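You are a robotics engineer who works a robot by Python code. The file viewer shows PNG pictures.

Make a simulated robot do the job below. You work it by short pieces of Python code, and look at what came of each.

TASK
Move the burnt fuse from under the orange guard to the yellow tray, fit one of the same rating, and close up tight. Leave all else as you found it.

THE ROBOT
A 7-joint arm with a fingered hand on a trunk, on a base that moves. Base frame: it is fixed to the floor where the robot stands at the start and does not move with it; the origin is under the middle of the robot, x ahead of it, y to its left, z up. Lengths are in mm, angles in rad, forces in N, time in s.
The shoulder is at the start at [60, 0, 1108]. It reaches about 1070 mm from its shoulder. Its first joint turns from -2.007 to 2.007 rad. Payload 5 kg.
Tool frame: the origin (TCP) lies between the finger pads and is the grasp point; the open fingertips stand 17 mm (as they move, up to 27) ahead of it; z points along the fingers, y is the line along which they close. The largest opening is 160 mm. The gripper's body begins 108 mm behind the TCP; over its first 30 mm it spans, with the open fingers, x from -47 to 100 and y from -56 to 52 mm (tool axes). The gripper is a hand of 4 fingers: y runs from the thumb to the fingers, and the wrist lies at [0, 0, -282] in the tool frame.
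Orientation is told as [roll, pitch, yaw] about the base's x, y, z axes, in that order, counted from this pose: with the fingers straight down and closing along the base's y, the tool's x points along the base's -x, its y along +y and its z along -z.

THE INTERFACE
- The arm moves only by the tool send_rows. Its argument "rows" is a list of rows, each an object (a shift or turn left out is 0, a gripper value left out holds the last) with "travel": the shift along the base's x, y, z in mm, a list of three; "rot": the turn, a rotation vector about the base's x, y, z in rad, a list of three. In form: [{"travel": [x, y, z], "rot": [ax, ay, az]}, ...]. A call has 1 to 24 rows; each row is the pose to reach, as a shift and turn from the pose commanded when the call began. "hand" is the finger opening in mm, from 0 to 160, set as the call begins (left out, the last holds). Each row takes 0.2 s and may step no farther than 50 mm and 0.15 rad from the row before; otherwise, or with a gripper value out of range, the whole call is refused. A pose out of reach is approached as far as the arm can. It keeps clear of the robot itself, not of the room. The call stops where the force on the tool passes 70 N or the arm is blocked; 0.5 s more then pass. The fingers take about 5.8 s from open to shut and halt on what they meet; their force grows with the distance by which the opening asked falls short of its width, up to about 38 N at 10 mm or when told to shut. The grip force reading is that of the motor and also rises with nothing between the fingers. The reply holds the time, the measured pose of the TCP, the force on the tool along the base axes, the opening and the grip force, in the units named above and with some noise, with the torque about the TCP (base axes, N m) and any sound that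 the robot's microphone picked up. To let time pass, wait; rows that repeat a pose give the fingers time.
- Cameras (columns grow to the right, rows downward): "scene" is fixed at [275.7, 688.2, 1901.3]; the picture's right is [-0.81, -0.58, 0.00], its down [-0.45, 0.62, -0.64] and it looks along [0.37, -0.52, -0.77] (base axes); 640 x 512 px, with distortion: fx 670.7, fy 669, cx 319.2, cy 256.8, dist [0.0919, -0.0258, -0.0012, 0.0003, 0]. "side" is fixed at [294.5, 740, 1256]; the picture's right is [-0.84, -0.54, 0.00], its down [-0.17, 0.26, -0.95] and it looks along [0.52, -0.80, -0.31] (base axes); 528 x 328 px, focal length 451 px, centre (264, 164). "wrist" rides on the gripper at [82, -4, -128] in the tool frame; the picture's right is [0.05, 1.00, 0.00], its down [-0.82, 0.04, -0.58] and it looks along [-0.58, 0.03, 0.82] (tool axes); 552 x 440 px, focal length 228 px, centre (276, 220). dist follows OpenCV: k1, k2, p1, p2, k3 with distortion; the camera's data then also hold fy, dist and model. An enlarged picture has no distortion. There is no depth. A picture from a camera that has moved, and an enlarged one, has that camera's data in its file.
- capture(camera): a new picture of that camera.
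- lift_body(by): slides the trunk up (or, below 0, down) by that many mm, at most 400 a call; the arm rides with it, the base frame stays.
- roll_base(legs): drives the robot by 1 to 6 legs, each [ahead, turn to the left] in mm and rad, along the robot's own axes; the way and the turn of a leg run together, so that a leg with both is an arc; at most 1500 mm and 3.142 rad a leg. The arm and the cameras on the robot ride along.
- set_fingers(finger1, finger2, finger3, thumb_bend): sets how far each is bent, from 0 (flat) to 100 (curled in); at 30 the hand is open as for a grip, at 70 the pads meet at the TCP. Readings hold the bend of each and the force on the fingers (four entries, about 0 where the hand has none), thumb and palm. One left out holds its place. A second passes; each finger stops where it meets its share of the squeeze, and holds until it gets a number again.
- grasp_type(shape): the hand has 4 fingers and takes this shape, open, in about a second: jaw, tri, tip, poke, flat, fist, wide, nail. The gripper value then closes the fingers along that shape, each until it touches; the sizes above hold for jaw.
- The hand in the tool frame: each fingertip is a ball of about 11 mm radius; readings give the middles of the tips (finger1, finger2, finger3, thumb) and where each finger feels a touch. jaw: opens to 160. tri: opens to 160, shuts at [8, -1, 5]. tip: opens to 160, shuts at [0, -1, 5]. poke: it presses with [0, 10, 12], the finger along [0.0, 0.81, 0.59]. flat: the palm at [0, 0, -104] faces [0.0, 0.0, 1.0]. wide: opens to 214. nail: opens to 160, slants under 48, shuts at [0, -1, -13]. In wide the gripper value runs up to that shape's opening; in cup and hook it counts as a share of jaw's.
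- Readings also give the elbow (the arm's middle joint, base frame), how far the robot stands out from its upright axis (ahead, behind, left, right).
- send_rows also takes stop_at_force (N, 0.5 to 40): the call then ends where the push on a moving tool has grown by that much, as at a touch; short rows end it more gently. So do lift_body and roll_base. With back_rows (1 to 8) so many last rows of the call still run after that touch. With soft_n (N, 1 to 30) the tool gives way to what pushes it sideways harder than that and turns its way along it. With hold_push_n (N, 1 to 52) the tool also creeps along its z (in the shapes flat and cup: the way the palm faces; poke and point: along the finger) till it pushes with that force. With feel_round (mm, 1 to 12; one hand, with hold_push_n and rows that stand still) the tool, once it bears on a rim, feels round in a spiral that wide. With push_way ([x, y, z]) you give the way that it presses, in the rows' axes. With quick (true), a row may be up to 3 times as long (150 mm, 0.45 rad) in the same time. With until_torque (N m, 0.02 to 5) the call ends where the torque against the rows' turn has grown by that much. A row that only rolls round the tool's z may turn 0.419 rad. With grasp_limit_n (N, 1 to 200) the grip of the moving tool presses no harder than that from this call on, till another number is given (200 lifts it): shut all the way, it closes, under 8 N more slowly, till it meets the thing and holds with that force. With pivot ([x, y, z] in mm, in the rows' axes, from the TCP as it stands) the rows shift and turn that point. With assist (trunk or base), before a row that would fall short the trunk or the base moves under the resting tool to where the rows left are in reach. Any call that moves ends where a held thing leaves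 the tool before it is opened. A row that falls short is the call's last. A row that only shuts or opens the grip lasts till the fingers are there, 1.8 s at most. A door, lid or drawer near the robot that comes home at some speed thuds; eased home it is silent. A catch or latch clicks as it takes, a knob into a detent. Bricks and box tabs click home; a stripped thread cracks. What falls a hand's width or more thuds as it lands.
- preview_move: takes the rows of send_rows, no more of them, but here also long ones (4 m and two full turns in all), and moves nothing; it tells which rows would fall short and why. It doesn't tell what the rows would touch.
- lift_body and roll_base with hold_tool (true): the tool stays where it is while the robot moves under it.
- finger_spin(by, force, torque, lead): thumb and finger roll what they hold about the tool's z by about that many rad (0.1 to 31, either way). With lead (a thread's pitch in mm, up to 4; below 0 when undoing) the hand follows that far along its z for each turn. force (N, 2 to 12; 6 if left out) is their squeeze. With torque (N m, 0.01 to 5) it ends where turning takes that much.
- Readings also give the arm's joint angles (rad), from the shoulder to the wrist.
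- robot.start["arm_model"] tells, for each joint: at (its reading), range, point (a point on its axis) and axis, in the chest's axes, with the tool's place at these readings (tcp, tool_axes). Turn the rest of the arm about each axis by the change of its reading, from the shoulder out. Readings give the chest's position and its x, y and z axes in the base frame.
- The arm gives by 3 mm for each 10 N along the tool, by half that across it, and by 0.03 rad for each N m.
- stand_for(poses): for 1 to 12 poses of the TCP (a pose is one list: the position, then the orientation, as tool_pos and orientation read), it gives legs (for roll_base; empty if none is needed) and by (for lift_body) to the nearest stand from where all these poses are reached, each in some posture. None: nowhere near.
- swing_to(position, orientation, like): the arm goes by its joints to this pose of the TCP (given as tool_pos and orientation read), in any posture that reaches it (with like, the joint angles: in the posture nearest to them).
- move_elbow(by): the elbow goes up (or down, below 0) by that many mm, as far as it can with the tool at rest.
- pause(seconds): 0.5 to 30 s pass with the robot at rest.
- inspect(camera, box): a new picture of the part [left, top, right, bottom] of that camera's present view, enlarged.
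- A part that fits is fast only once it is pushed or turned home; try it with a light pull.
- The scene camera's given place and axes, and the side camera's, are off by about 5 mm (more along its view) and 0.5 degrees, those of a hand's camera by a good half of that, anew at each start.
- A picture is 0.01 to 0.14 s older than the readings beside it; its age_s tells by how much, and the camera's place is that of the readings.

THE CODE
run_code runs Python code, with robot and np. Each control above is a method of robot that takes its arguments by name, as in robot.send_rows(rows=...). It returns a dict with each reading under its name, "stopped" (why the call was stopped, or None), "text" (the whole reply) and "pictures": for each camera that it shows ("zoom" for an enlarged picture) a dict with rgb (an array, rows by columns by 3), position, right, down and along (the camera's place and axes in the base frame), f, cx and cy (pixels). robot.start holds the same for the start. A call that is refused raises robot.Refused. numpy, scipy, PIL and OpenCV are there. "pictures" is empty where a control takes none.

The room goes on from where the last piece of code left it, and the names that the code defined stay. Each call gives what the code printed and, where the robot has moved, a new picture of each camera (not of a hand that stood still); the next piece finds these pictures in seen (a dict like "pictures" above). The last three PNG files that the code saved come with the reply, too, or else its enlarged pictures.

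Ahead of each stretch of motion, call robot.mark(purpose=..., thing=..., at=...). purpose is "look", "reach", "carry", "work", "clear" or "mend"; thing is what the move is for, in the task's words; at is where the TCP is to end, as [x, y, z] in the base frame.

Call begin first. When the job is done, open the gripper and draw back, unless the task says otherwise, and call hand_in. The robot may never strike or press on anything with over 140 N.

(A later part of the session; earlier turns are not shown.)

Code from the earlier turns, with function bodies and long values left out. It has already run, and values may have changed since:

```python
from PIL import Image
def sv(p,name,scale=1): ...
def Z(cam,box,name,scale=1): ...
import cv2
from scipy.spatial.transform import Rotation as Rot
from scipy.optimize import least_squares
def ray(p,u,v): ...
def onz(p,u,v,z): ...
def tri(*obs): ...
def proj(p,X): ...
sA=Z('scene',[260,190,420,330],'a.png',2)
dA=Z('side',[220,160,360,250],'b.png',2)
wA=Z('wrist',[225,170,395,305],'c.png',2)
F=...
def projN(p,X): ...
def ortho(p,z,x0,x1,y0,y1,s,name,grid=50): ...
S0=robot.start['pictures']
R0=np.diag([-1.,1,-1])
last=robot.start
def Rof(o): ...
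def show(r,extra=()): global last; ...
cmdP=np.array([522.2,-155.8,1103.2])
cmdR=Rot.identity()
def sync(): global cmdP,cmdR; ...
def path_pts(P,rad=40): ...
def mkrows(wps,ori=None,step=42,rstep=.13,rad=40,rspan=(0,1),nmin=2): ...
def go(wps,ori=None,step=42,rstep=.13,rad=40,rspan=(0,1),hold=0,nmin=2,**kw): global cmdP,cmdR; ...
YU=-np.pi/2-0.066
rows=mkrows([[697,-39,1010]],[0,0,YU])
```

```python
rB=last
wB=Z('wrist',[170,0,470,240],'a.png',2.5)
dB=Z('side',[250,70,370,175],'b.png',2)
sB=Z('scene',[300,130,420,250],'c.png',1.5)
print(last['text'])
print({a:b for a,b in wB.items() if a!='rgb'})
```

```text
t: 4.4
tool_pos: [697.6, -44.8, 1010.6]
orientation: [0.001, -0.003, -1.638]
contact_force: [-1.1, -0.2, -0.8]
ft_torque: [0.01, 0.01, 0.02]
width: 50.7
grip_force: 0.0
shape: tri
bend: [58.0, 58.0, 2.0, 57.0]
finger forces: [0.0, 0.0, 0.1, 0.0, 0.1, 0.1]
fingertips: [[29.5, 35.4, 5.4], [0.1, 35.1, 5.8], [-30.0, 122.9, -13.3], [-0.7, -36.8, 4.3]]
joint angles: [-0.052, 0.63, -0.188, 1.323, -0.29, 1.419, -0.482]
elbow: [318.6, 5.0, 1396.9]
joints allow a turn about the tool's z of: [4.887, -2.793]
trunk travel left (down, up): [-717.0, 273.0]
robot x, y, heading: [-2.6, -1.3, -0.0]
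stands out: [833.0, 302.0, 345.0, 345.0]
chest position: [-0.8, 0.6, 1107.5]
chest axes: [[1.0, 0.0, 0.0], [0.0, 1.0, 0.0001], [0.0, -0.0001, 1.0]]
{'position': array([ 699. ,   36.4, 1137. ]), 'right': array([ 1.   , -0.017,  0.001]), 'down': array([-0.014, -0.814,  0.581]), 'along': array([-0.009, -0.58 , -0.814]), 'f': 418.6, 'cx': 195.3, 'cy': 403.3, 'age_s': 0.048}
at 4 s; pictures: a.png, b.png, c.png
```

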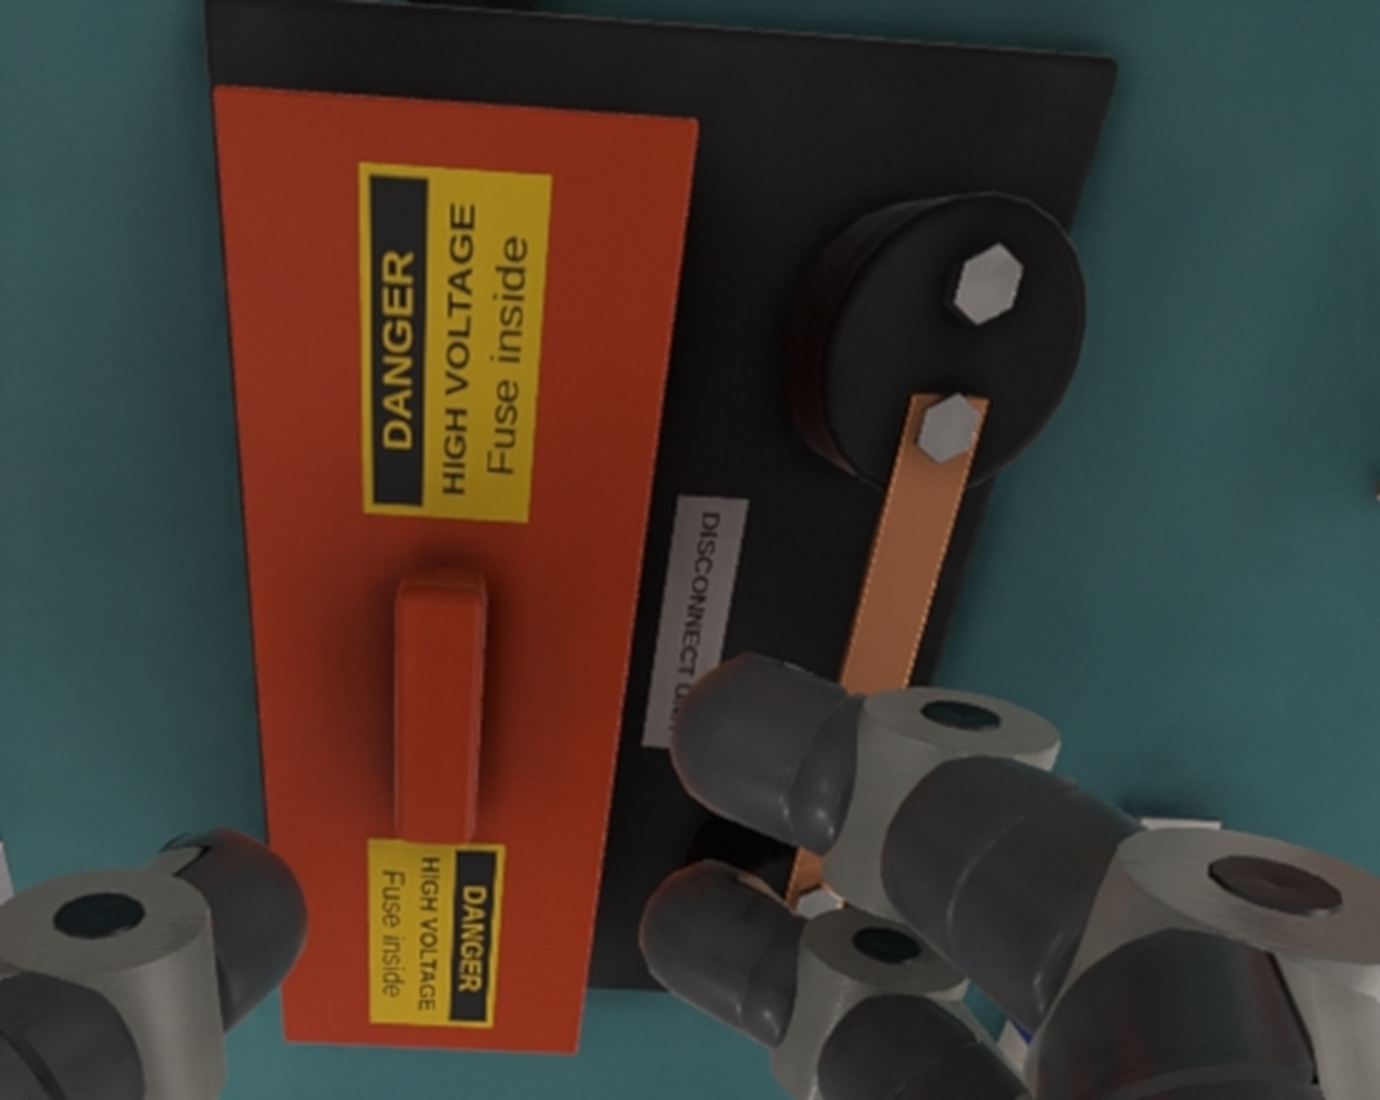

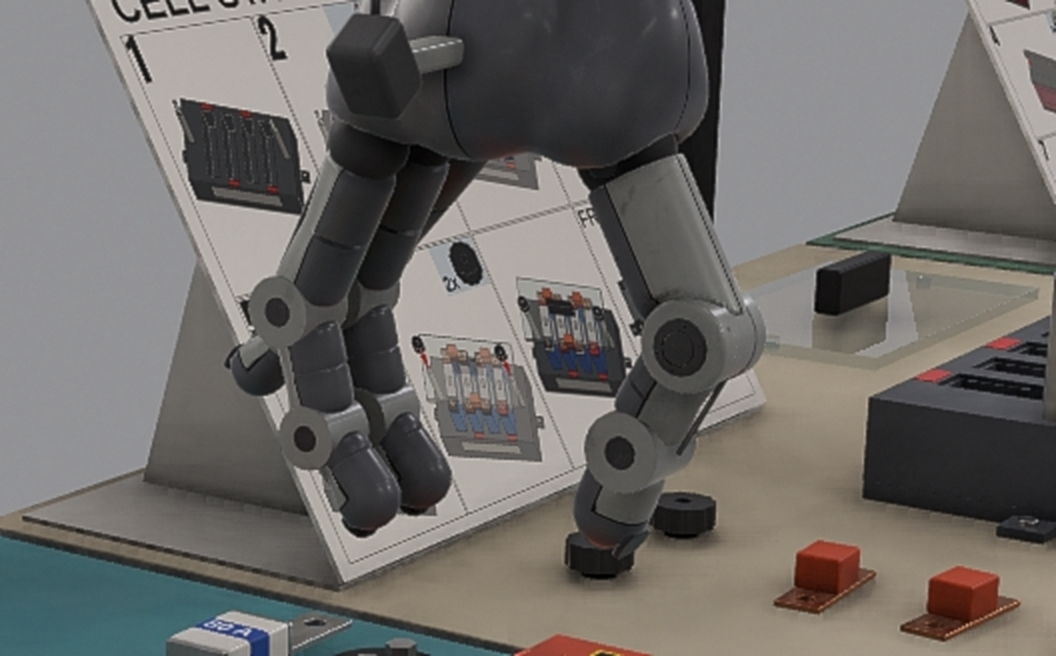

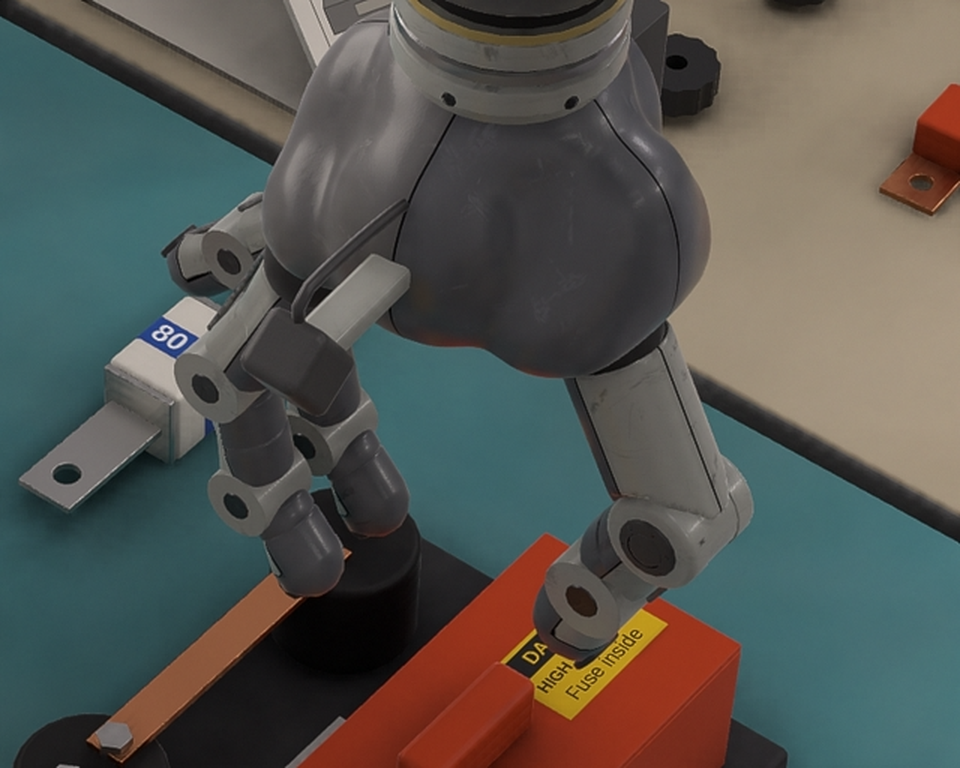

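```python
OBS=[] # (cam, picture, view id, name, u, v, sigma px)
KNOWN={}
def add(cam,p,vid,sc,d,sig=0.7):
    for k,q in d.items():
        if q: OBS.append((cam,p,vid,k,q[0]/sc,q[1]/sc,sig))
for i,(cam,p) in enumerate((('scene',sA),('side',dA),('wrist',wA))):
    add(cam,p,'A',2,{k:v[i] for k,v in F.items()})
add('wrist',wB,'B',2.5,{'boltL_out':(989,284),'boltL_in':(949,428),'g_top_nearL':(215,86),'g_top_farL':(698,119),'g_top_farR':(578,1053),'g_top_nearR':(285,1041),'lab1':(493,1028),'lab2':(371,1023),'lab3':(367,839),'lab5':(359,162),'lab6':(553,175),'lab7':(528,523),'lab8':(363,513)})
add('scene',sA,'A',2,{'lab5':(615,654),'lab6':(522,595),'lab7':(645,478),'lab8':(737,535)})
add('side',dA,'A',2,{'lab5':(537,294),'lab6':(443,267),'lab7':(548,213),'lab8':(639,236)})
def tipw(r,t): return np.array(r['tool_pos'])+Rof(r['orientation']).as_matrix()@R0@np.array(t,float)
KNOWN.update({'f1B':tipw(rB,[30,35.3,5.6]),'f2B':tipw(rB,[0,35.3,5.6]),'thB':tipw(rB,[0,-36.8,4.3])})
add('wrist',wB,'B',2.5,{'f1B':(755,738),'f2B':(714,935),'thB':(230,908)},3)
add('side',dB,'B',2,{'f1B':(368,497),'f2B':(417,478),'thB':(607,512)},2)
add('scene',sB,'B',1.5,{'f1B':(310,562),'f2B':(376,500)},3)
CAL={c:np.zeros(6) for c in('scene','side','wrist')};VIEW={}
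def corr(cam,p,c=None,vc=None):
    c=CAL[cam] if c is None else c
    M=np.stack([p['right'],p['down'],p['along']],1)
    q=dict(p);q['position']=p['position']+M@c[:3];M=M@Rot.from_rotvec(c[3:]).as_matrix()
    if vc is not None:
        q['position']=q['position']+vc[:3];M=Rot.from_rotvec(vc[3:]).as_matrix()@M
    q['right'],q['down'],q['along']=M.T
    return q
LEVEL=[['g_top_nearL','g_top_farL','g_top_farR','g_top_nearR'],['lab1','lab2','lab3','lab5','lab6','lab7','lab8'],['boltR_out','boltR_in','boltL_in','boltL_out'],['blue_holeL','blue_holeR']]
PT={}
def bundle(verbose=True):
    names=sorted({o[3] for o in OBS if o[3] not in KNOWN});views=sorted({o[2] for o in OBS if o[0]=='wrist'})
    names=[n for n in names if sum(o[3]==n for o in OBS)>1]
    X0=[PT[n] if n in PT else tri(*[(o[1],o[4],o[5]) for o in OBS if o[3]==n])[0] for n in names]
    cams=['scene','side','wrist'];sg={'scene':[4,4,8,.008,.008,.008],'side':[4,4,8,.008,.008,.008],'wrist':[2.5,2.5,4,.005,.005,.005]}
    sv_=np.array([.3,.3,.3,.001,.001,.001])
    def un(x):
        C={c:x[6*i:6*i+6]*sg[c] for i,c in enumerate(cams)};V={v:x[18+6*i:24+6*i]*sv_ for i,v in enumerate(views)}
        P=dict(zip(names,x[18+6*len(views):].reshape(-1,3)));P.update(KNOWN);return C,V,P
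    use=[o for o in OBS if o[3] in names or o[3] in KNOWN]
    def res(x):
        C,V,P=un(x);out=[];cache={}
        for cam,p,vid,n,u,v,s in use:
            if id(p) not in cache: cache[id(p)]=corr(cam,p,C[cam],V[vid] if cam=='wrist' else None)
            out+=list((proj(cache[id(p)],P[n])-[u,v])/s)
        for g in LEVEL:
            z=np.array([P[n][2] for n in g if n in P]);out+=list((z-z.mean())/.2)
        return np.r_[out,x[:18+6*len(views)]]
    s=least_squares(res,np.r_[np.zeros(18+6*len(views)),np.ravel(X0)],loss='soft_l1',f_scale=2)
    C,V,P=un(s.x);CAL.update(C);VIEW.update(V);PT.update(P)
    sd=np.sqrt(np.diag(np.linalg.inv(s.jac.T@s.jac)))[18+6*len(views):].reshape(-1,3)
    r=res(s.x)[:2*len(use)].reshape(-1,2)
    print('rms',np.sqrt((r**2).mean()),CAL)
    for o,e in zip(use,r):
        if np.abs(e).max()>2: print(' out',o[0],o[2],o[3],e)
    if verbose:
        for n,d in zip(names,sd):
            if verbose is True or any(n.startswith(a) for a in verbose): print(n,PT[n].round(1),d.round(1))
bundle()
```

```text
rms 0.49784679916958274 {'scene': array([-0.376,  1.072,  0.254, -0.003,  0.01 , -0.004]), 'side': array([-0.346, -1.176, -0.91 , -0.   ,  0.001, -0.003]), 'wrist': array([ 0.89 ,  2.379, -1.195, -0.002,  0.002, -0.004])}
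 out side A lab1 [-2.468 -0.463]
blue_holeL [ 887.7 -103.8  876.7] [1.  0.9 1.2]
blue_holeR [ 880.1 -224.4  876.8] [1.1 1.  1.2]
boltL_in [785.4   8.3 918.1] [0.6 0.7 0.9]
boltL_out [787.2  30.4 918.1] [0.7 0.7 0.9]
boltR_in [779.1 -94.4 918. ] [0.6 0.6 0.9]
boltR_out [ 777.5 -116.3  918. ] [0.6 0.6 0.9]
g_bot_farL [732.2  52.5 874.3] [0.8 1.1 1.2]
g_bot_nearL [658.2  56.7 873.7] [0.8 1.1 1.1]
g_bot_nearR [ 646.5 -125.4  872.9] [0.6 0.6 0.9]
g_top_farL [732.5  52.1 928.8] [0.6 0.7 0.8]
g_top_farR [ 720.5 -130.3  928.7] [0.5 0.5 0.8]
g_top_nearL [658.6  56.9 928.7] [0.6 0.7 0.7]
g_top_nearR [ 646.7 -125.1  928.8] [0.5 0.5 0.7]
lab1 [ 698.9 -121.1  929.5] [0.4 0.5 0.7]
lab2 [ 668.9 -119.1  929.5] [0.4 0.5 0.7]
lab3 [671.8 -68.9 929.5] [0.4 0.5 0.7]
lab5 [680.   47.7 929.5] [0.6 0.7 0.7]
lab6 [710.1  45.7 929.5] [0.6 0.7 0.8]
lab7 [706.6  -4.7 929.4] [0.5 0.6 0.8]
lab8 [676.6  -2.5 929.5] [0.5 0.6 0.7]
lugL [697.5  86.5 869.9] [0.8 1.1 1.2]
at 4 s; pictures: none, as the robot has not moved
```

```python
def C(cam,p,v=None): return corr(cam,p,None,VIEW.get(v))
s_,d_,w_,wb_=C('scene',sA),C('side',dA),C('wrist',wA,'A'),C('wrist',wB,'B')
def draw(p,segs,name,sc=2,pts=()):
    im=cv2.resize(p['rgb'],None,fx=sc,fy=sc,interpolation=cv2.INTER_CUBIC)
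    for a,b in segs:
        cv2.line(im,tuple(int(x) for x in np.round((proj(p,a)*sc-.5)*16)),tuple(int(x) for x in np.round((proj(p,b)*sc-.5)*16)),(0,255,0),1,cv2.LINE_AA,4)
    for a in pts: cv2.drawMarker(im,tuple(int(x) for x in np.round(proj(p,a)*sc-.5)),(0,255,255),cv2.MARKER_CROSS,10,1)
    Image.fromarray(im).save(name)
def boxs(c,yaw,lx,ly,z0,z1):
    Rz=Rot.from_euler('z',yaw).as_matrix();cs=[np.array([c[0],c[1],0])+Rz@[sx*lx/2,sy*ly/2,0] for sx,sy in((1,1),(1,-1),(-1,-1),(-1,1))]
    S=[]
    for i in range(4):
        a,b=cs[i],cs[(i+1)%4];S+=[(a+[0,0,z0],b+[0,0,z0]),(a+[0,0,z1],b+[0,0,z1]),(a+[0,0,z0],a+[0,0,z1])]
    return S
def circ(c,r,n=36):
    P=[np.array(c,float)+[r*np.cos(a),r*np.sin(a),0] for a in np.linspace(0,2*np.pi,n+1)];return list(zip(P[:-1],P[1:]))
GC=np.array([689.6,-36.6]);GY=-0.0657
S=boxs(GC,GY,16,52,929,947)
draw(d_,S,'a.png');draw(wb_,S,'b.png')
print('plate corner bottom',tri((s_,651/2,944/2),(d_,591/2,602/2)), 'lug',tri((s_,481/2,925/2),(d_,415/2,597/2)))
ortho(C('wrist',S0['wrist'],'A'),860,520,960,-400,50,2,'c.png')
```

```text
plate corner bottom (array([647.3,  75.4, 861.9]), [0.1, 0.1]) lug (array([686.9,  95.5, 860.7]), [0.3, 0.3])
at 4 s; pictures: a.png, b.png, c.png
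```

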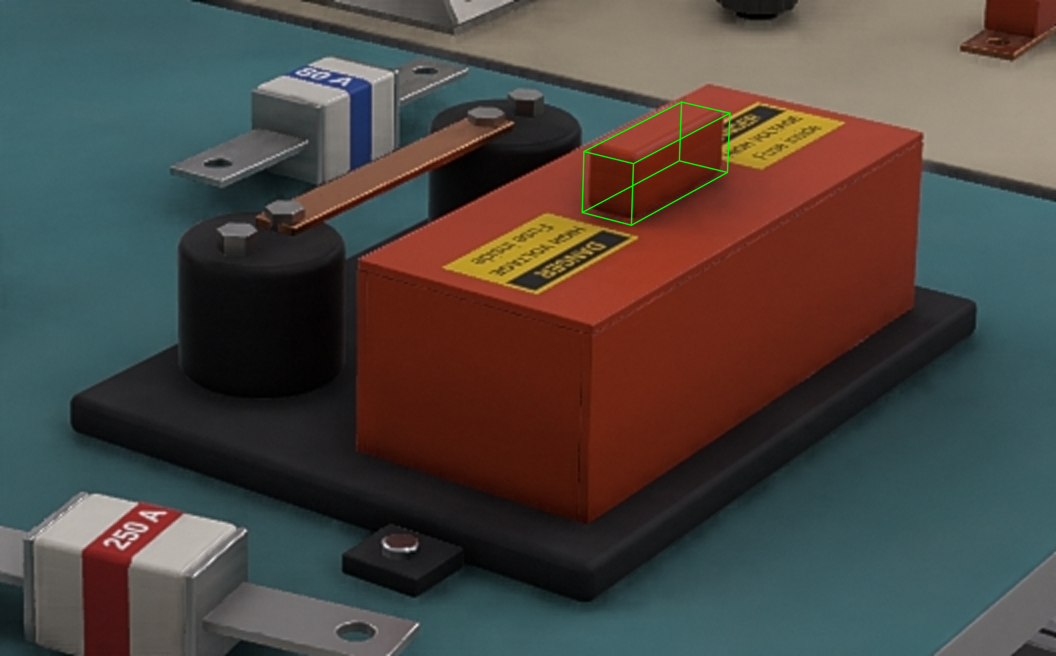

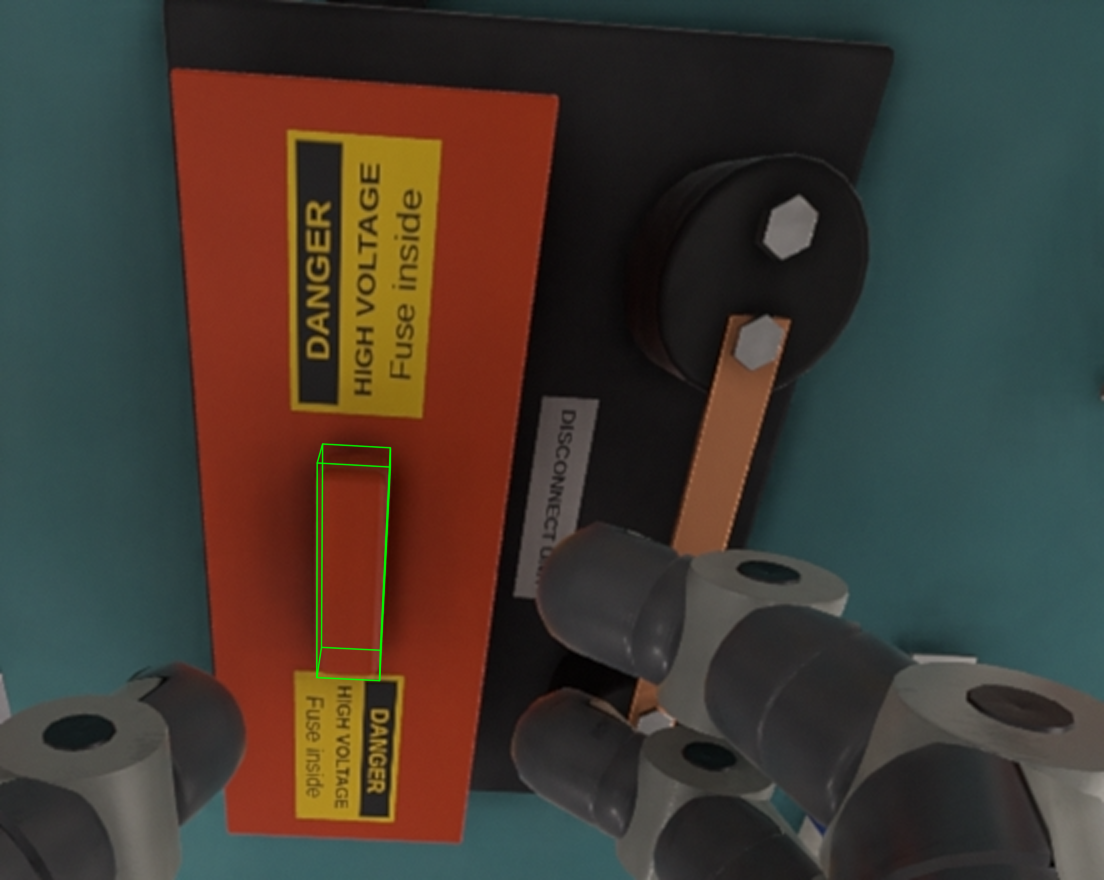

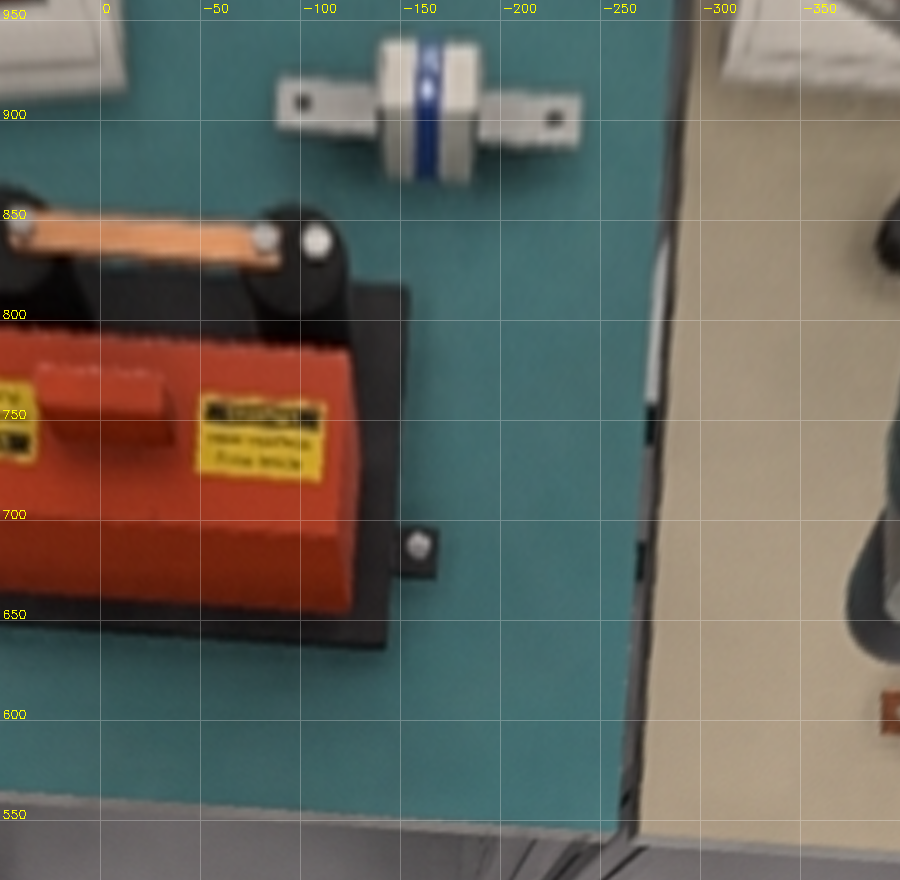

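```python
TZ=860.5
sync()
robot.mark(purpose='reach',thing='orange guard',at=[689.7,-46.6,947])
r=go([[689.7,-46.6,975],[689.7,-46.6,947.3]],[0,0,YU],step=20,hand=30)
def still(n=1,**kw): return show(robot.send_rows(rows=[{'travel':[0,0,0]}]*n,**kw))
r=still(1,hand=10)
print(r['text'])
wC=Z('wrist',[150,80,400,280],'a.png',2)
dC=Z('side',[260,140,350,200],'b.png',2)
```

```text
t 5.8 stop None pos [689.4, -46.5, 946.1] ori [-0.005, 0.004, -1.637] F [-1.1, -0.4, 0.6] T [0.0, 0.01, -0.03] w 29.5 g 0.0
  tips [[30.1, 24.7, 6.3], [0.0, 24.5, 5.9], [-28.9, 123.2, -14.8], [-0.6, -28.3, 3.8]] ff [0.1, 0.3, 0.0, 0.0, 0.1, 0.1] q [-0.04, 0.674, -0.173, 1.415, -0.223, 1.257, -0.44]
   joints allow a turn about the tool's z of [4.887, -2.967]
t 7.1 stop None pos [688.3, -45.4, 946.4] ori [-0.007, 0.002, -1.644] F [-2.8, 0.0, -0.2] T [-0.03, 0.0, -0.21] w 14.6 g 19.7
  tips [[30.2, 16.4, 5.4], [0.5, 15.5, 5.1], [-29.7, 109.6, -2.1], [-0.2, -18.0, 3.4]] ff [7.8, 8.4, 0.0, 0.0, 21.9, 0.0] q [-0.042, 0.674, -0.175, 1.419, -0.222, 1.257, -0.433]
   mean force [-1.57, 0.18, 0.15]
   touch [[29.4, 7.6, 5.3], [0.3, 7.8, 5.2], None, [0.8, -9.1, 5.1]]
   joints allow a turn about the tool's z of [4.887, -2.967]
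t: 7.1
tool_pos: [688.3, -45.4, 946.4]
orientation: [-0.007, 0.002, -1.644]
contact_force: [-2.8, 0.0, -0.2]
mean force: [-1.57, 0.18, 0.15]
ft_torque: [-0.03, 0.0, -0.21]
width: 14.6
grip_force: 19.7
shape: tri
bend: [68.0, 68.0, 14.0, 67.0]
finger forces: [7.8, 8.4, 0.0, 0.0, 21.9, 0.0]
fingertips: [[30.2, 16.4, 5.4], [0.5, 15.5, 5.1], [-29.7, 109.6, -2.1], [-0.2, -18.0, 3.4]]
touch: [[29.4, 7.6, 5.3], [0.3, 7.8, 5.2], -, [0.8, -9.1, 5.1]]
joint angles: [-0.042, 0.674, -0.175, 1.419, -0.222, 1.257, -0.433]
elbow: [332.1, 4.1, 1387.2]
joints allow a turn about the tool's z of: [4.887, -2.967]
trunk travel left (down, up): [-717.0, 273.0]
robot x, y, heading: [-2.6, -1.3, -0.0]
stands out: [811.0, 302.0, 345.0, 345.0]
chest position: [-0.9, 0.8, 1107.5]
chest axes: [[1.0, 0.0, 0.0001], [0.0, 1.0, -0.0001], [-0.0001, 0.0001, 1.0]]
at 7 s; pictures: scene, wrist, side, a.png, b.png
```

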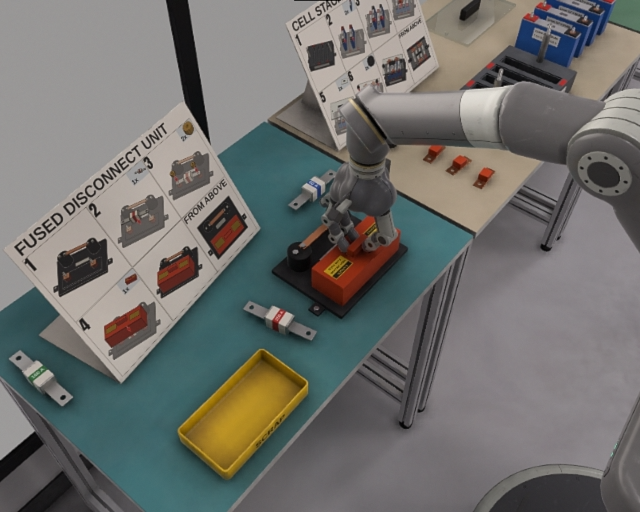

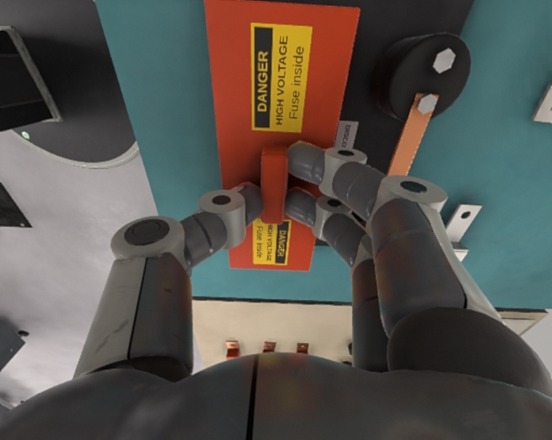

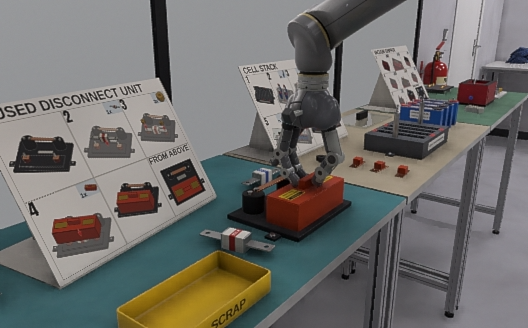

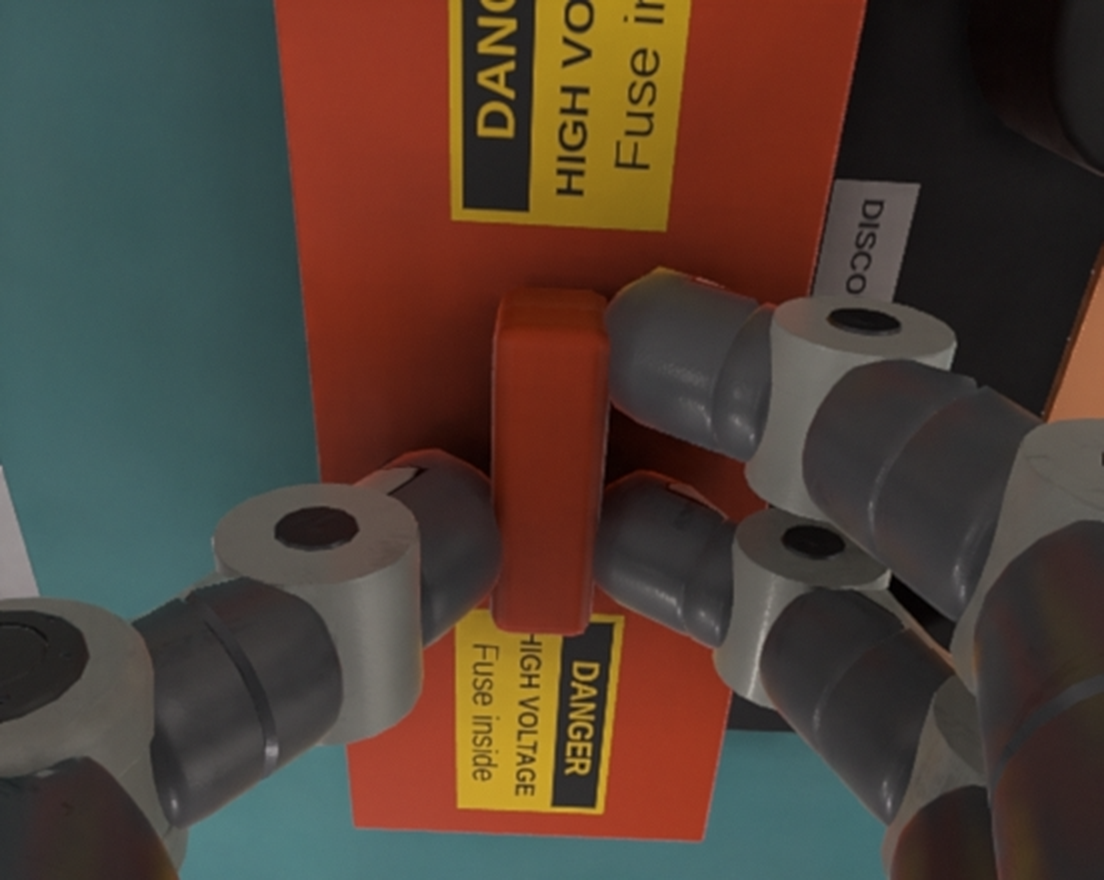

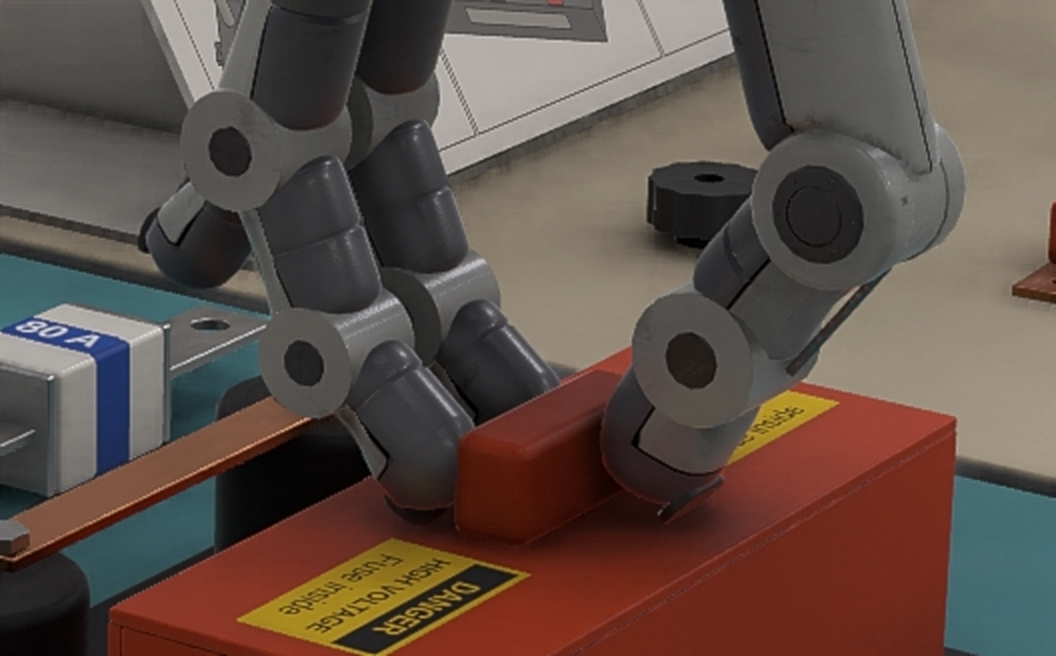

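```python
rC=last
wC2=Z('wrist',[190,0,490,240],'c.png',2.5)
robot.mark(purpose='carry',thing='orange guard',at=[689.7,-46.6,1020])
r=go([[689.7,-46.6,959]],step=5,stop_at_force=25)
print(r['text'][-400:])
if not r['stopped']:
    r=go([[689.7,-46.6,1022]],step=22)
    dD=Z('side',[230,120,370,240],'b.png',2)
```

```text
t 8.4 stop None pos [689.2, -46.1, 956.9] ori [-0.004, 0.003, -1.637] F [0.7, -0.1, -0.1] T [-0.04, 0.02, 0.03] w 14.0 g 15.3
  tips [[30.4, 15.3, 5.4], [0.2, 17.1, 4.8], [-29.4, 97.5, 3.6], [0.1, -17.1, 2.9]] ff [5.2, 8.3, 0.1, 0.1, 14.9, 0.1] q [-0.04, 0.661, -0.175, 1.407, -0.234, 1.281, -0.449]
   touch [[30.1, 5.8, 4.8], [-1.2, 8.8, 5.6], None, [1.3, -9.0, 5.3]]
   joints allow a turn about the tool's z of [4.887, -2.967]
   heard pop
 angles: [-0.04, 0.661, -0.175, 1.407, -0.234, 1.281, -0.449]
elbow: [330.9, 3.8, 1390.7]
joints allow a turn about the tool's z of: [4.887, -2.967]
trunk travel left (down, up): [-717.0, 273.0]
robot x, y, heading: [-2.6, -1.3, -0.0]
stands out: [798.0, 302.0, 345.0, 345.0]
chest position: [-0.5, 0.8, 1107.5]
chest axes: [[1.0, 0.0, -0.0002], [0.0, 1.0, -0.0001], [0.0002, 0.0001, 1.0]]
heard: pop
t 9.7 stop None pos [690.9, -47.0, 1021.1] ori [-0.002, 0.003, -1.637] F [-0.4, 1.3, -0.6] T [0.0, 0.0, 0.04] w 12.6 g 12.0
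  tips [[29.8, 14.9, 5.6], [-0.6, 17.6, 6.0], [-30.2, 95.4, 3.8], [-0.2, -16.9, 3.6]] ff [3.8, 6.6, 0.0, 0.0, 12.9, 0.0] q [-0.045, 0.604, -0.183, 1.335, -0.3, 1.44, -0.494]
   touch [[29.8, 7.3, 6.3], [-1.2, 9.5, 6.1], None, [1.7, -8.5, 6.1]]
   joints allow a turn about the tool's z of [4.887, -2.793]
at 10 s; pictures: scene, wrist, side, c.png, b.png
```

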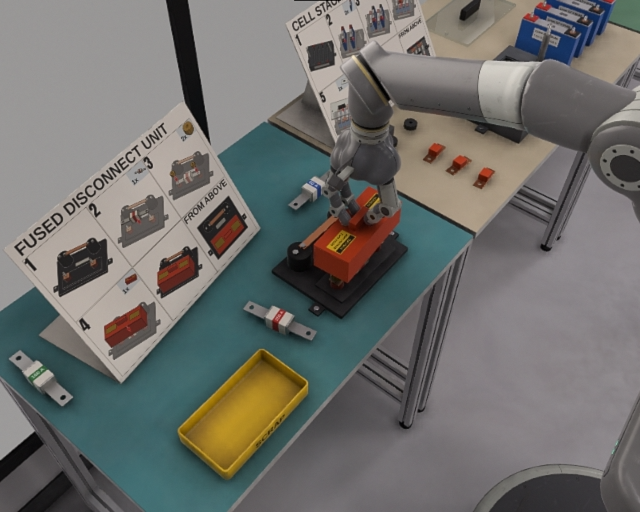

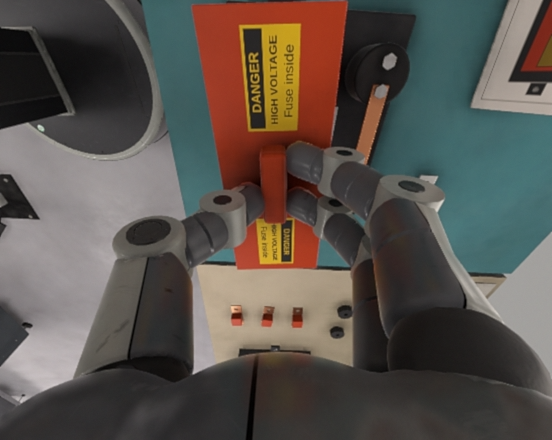

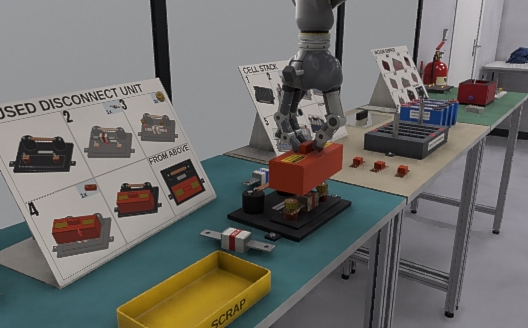

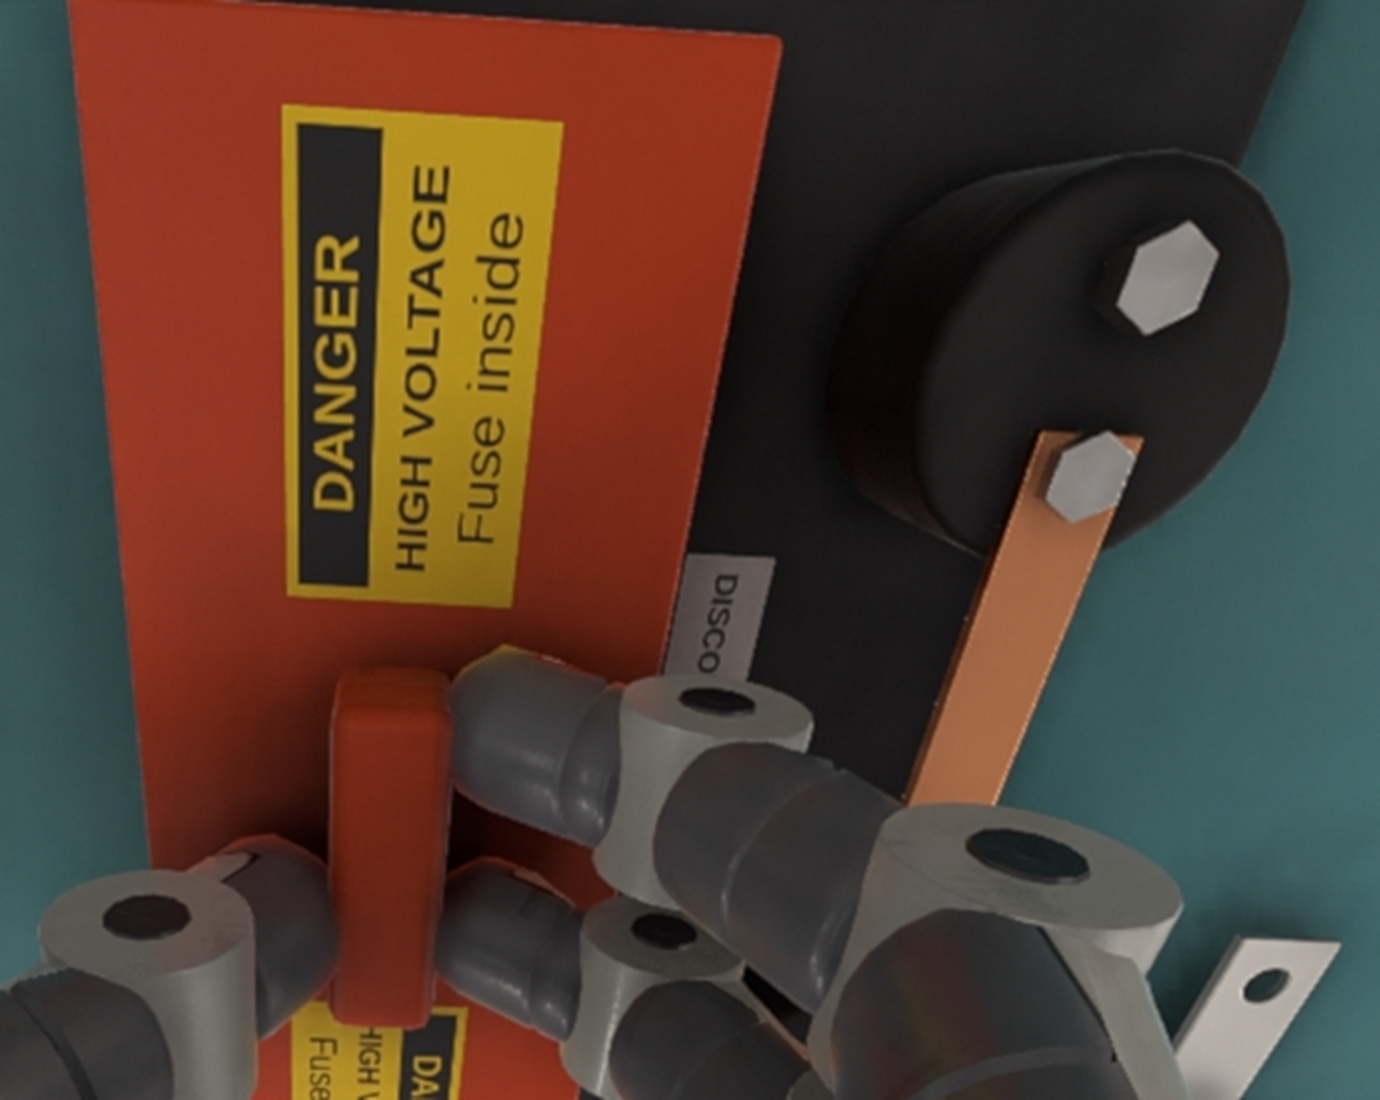

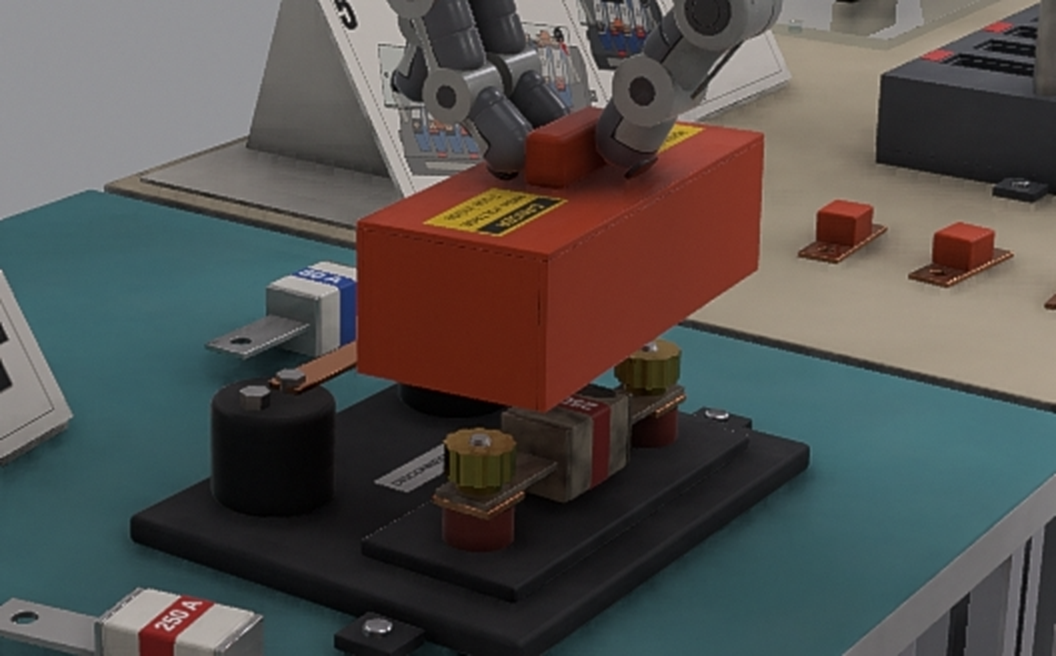

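```python
add('wrist',wC2,'C',2.5,{'boltL_out':(1167,278),'boltL_in':(1090,476),'g_top_farL':(782,37),'lab5':(281,104),'lab6':(564,122),'lab7':(511,608),'lab8':(286,596),'blue_holeL':(1265,985)})
add('wrist',wC,'C',2,{'g_top_farR':(704,842),'g_top_nearR':(354,826),'lab1':(602,813),'lab2':(456,807)})
bundle(False)
rD=last;wD=C('wrist',seen['wrist'])
zt=rD['tool_pos'][2]-17.6
cs=np.array([onz(wD,*q,zt) for q in((192,5),(347.5,1),(317,268.5),(236,268.5))]);print(cs)
cen=cs.mean(0);ax=(cs[0]+cs[1]-cs[2]-cs[3])/2;gy=np.arctan2(-ax[0],ax[1]);print(cen,gy,np.linalg.norm(ax))
off=Rof(rD['orientation']).inv().apply(cen-rD['tool_pos']);print(off)
yawP=rD['orientation'][2]+(np.pi/2-0.066-gy)
PG=np.array([680,-218.,0]);tp=PG-Rof([0,0,yawP]).apply(off);tp[2]=946.4-13;print(yawP,tp)
print(robot.preview_move(rows=mkrows([[tp[0],tp[1],1022],tp+[0,0,12]],[0,0,yawP],rspan=(0,.7)))['text'])
```

```text
rms 0.506268135684524 {'scene': array([ 0.216,  1.072,  3.381, -0.002,  0.01 , -0.003]), 'side': array([-0.033, -0.875,  1.432,  0.   ,  0.001, -0.002]), 'wrist': array([ 1.55 ,  1.814, -0.433, -0.004,  0.001, -0.004])}
 out side A lab1 [-2.531 -0.342]
[[ 652.804   54.968 1003.5  ]
 [ 725.672   55.445 1003.5  ]
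 [ 728.126 -124.582 1003.5  ]
 [ 653.294 -124.241 1003.5  ]]
[ 689.974  -34.602 1003.5  ] 0.008195066736883638 179.62357126840806
[-12.256  -1.709 -17.64 ]
-0.14039873994198704 [ 692.375 -218.023  933.4  ]
every row is in reach
fingertips at the last pose, as now bent (base frame): [[664.0, -199.0, 939.0], [694.0, -201.0, 938.0], [735.0, -128.0, 940.0], [689.0, -235.0, 941.0]]
at 10 s; pictures: scene, wrist, side
```

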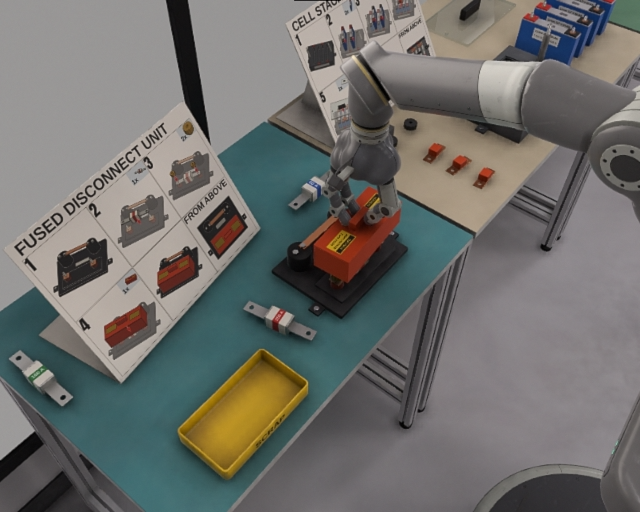

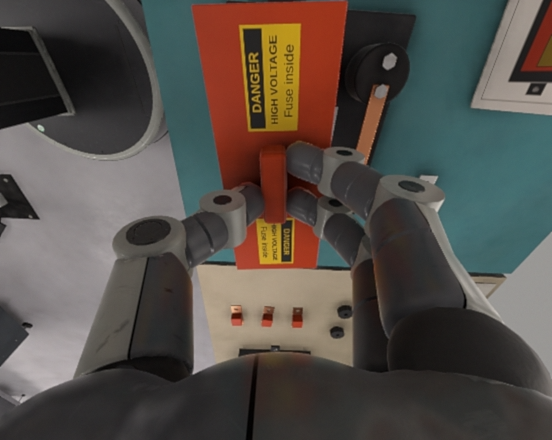

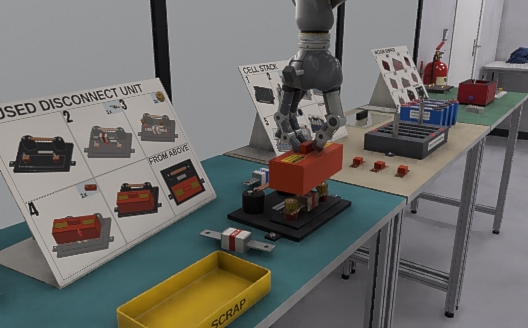

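```python
robot.mark(purpose='carry',thing='orange guard',at=tp.tolist())
r=go([[tp[0],tp[1],1022],tp+[0,0,7]],[0,0,yawP],rspan=(0,.66),step=30,rstep=.14,rad=35)
wE=Z('wrist',[130,0,552,336],'a.png',2)
w=C('wrist',r['pictures']['wrist'])
dE=Z('side',[240,150,400,250],'b.png',2)
```

```text
t 13.8 stop None pos [691.8, -218.8, 938.5] ori [0.003, 0.002, -0.139] F [0.5, 0.1, -0.1] T [0.01, -0.01, -0.02] w 12.6 g 9.8
  tips [[29.5, 16.0, 5.9], [-0.6, 17.6, 6.0], [-30.2, 95.4, 3.8], [-0.2, -16.9, 3.6]] ff [2.7, 6.0, 0.0, 0.0, 11.2, 0.1] q [0.396, 0.775, 0.103, 1.25, -0.449, 1.325, -2.093]
   touch [[29.9, 6.9, 4.7], [-0.7, 8.8, 6.6], None, [0.5, -8.5, 5.0]]
   joints allow a turn about the tool's z of [6.283, -1.047]
Traceback (most recent call last):
  File "code13", line 4, in <module>
    w=C('wrist',r['pictures']['wrist'])
                ~~~~~~~~~~~~~^^^^^^^^^
KeyError: 'wrist'
at 14 s; pictures: scene, wrist, side, a.png
```

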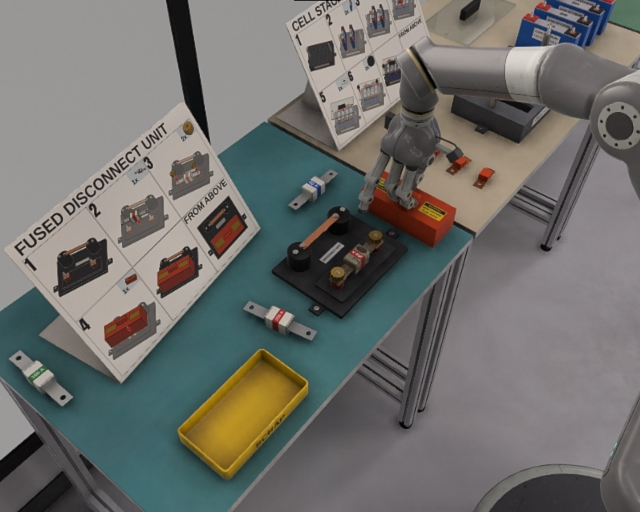

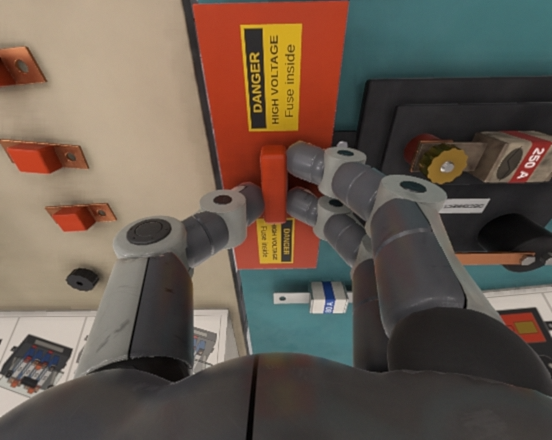

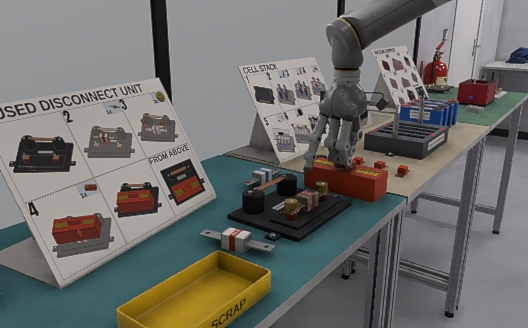

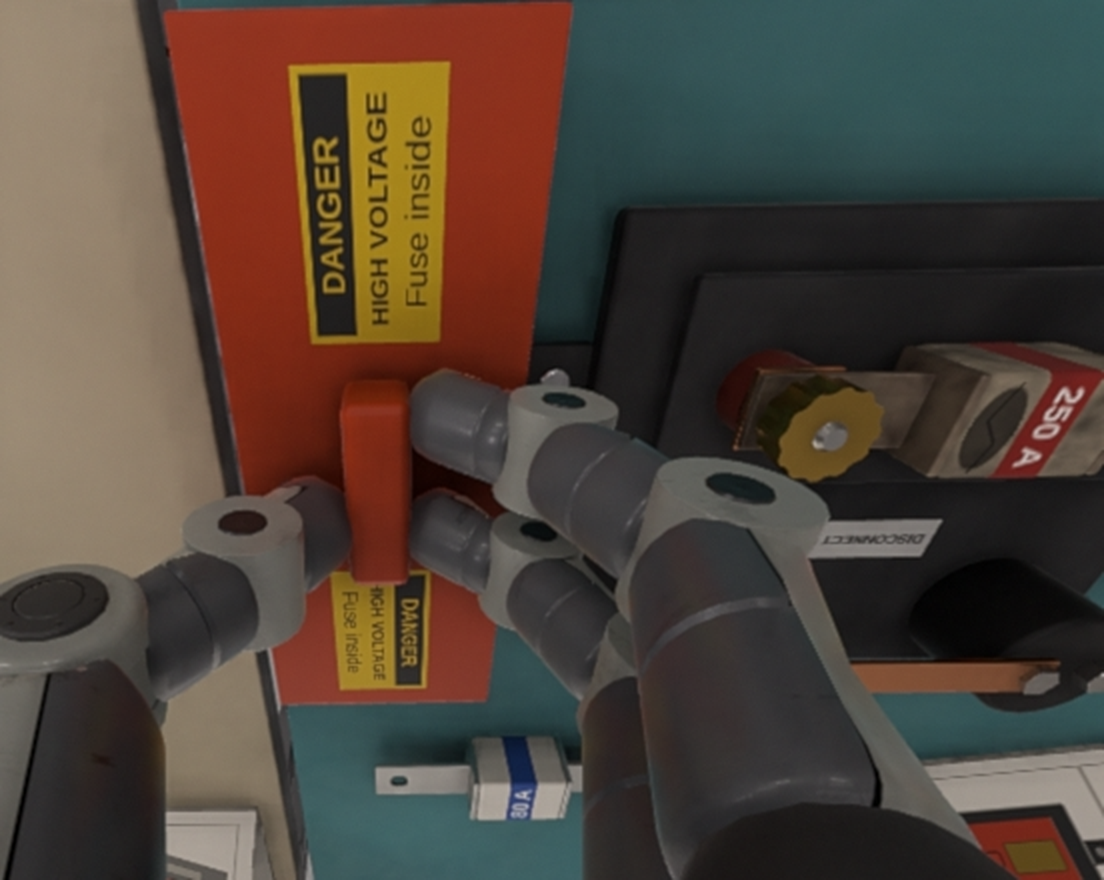

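```python
rE=last
wE2=Z('wrist',[380,80,552,220],'c.png',2)
r=go([tp+[0,0,-1]],step=3,stop_at_force=3)
sN=Z('scene',[305,215,405,310],'a.png',2)
dN=Z('side',[255,172,345,232],'b.png',2.5)
```

```text
t 15.1 stop stopped in row 4: the force on the tool changed by as much as was asked; the commanded pose now lies on the row's line, as far along as the tool got pos [692.3, -217.9, 934.5] ori [0.003, 0.002, -0.139] F [0.1, -0.4, 1.5] T [0.01, 0.0, -0.03] w 12.6 g 9.8
  tips [[29.5, 16.0, 5.9], [-0.6, 17.6, 6.0], [-30.2, 95.4, 3.8], [-0.2, -16.9, 3.6]] ff [2.4, 6.2, 0.0, 0.0, 10.9, 0.0] q [0.396, 0.78, 0.105, 1.251, -0.447, 1.314, -2.089]
   touch [[30.4, 6.5, 6.2], [-0.9, 8.6, 6.4], None, [0.1, -9.3, 7.0]]
   joints allow a turn about the tool's z of [6.283, -1.047]
   stopped in row 4 the force on the tool changed by as much as was asked; the commanded pose now lies on the row's line, as far along as the tool got
at 15 s; pictures: scene, wrist, side, c.png, a.png, b.png
```

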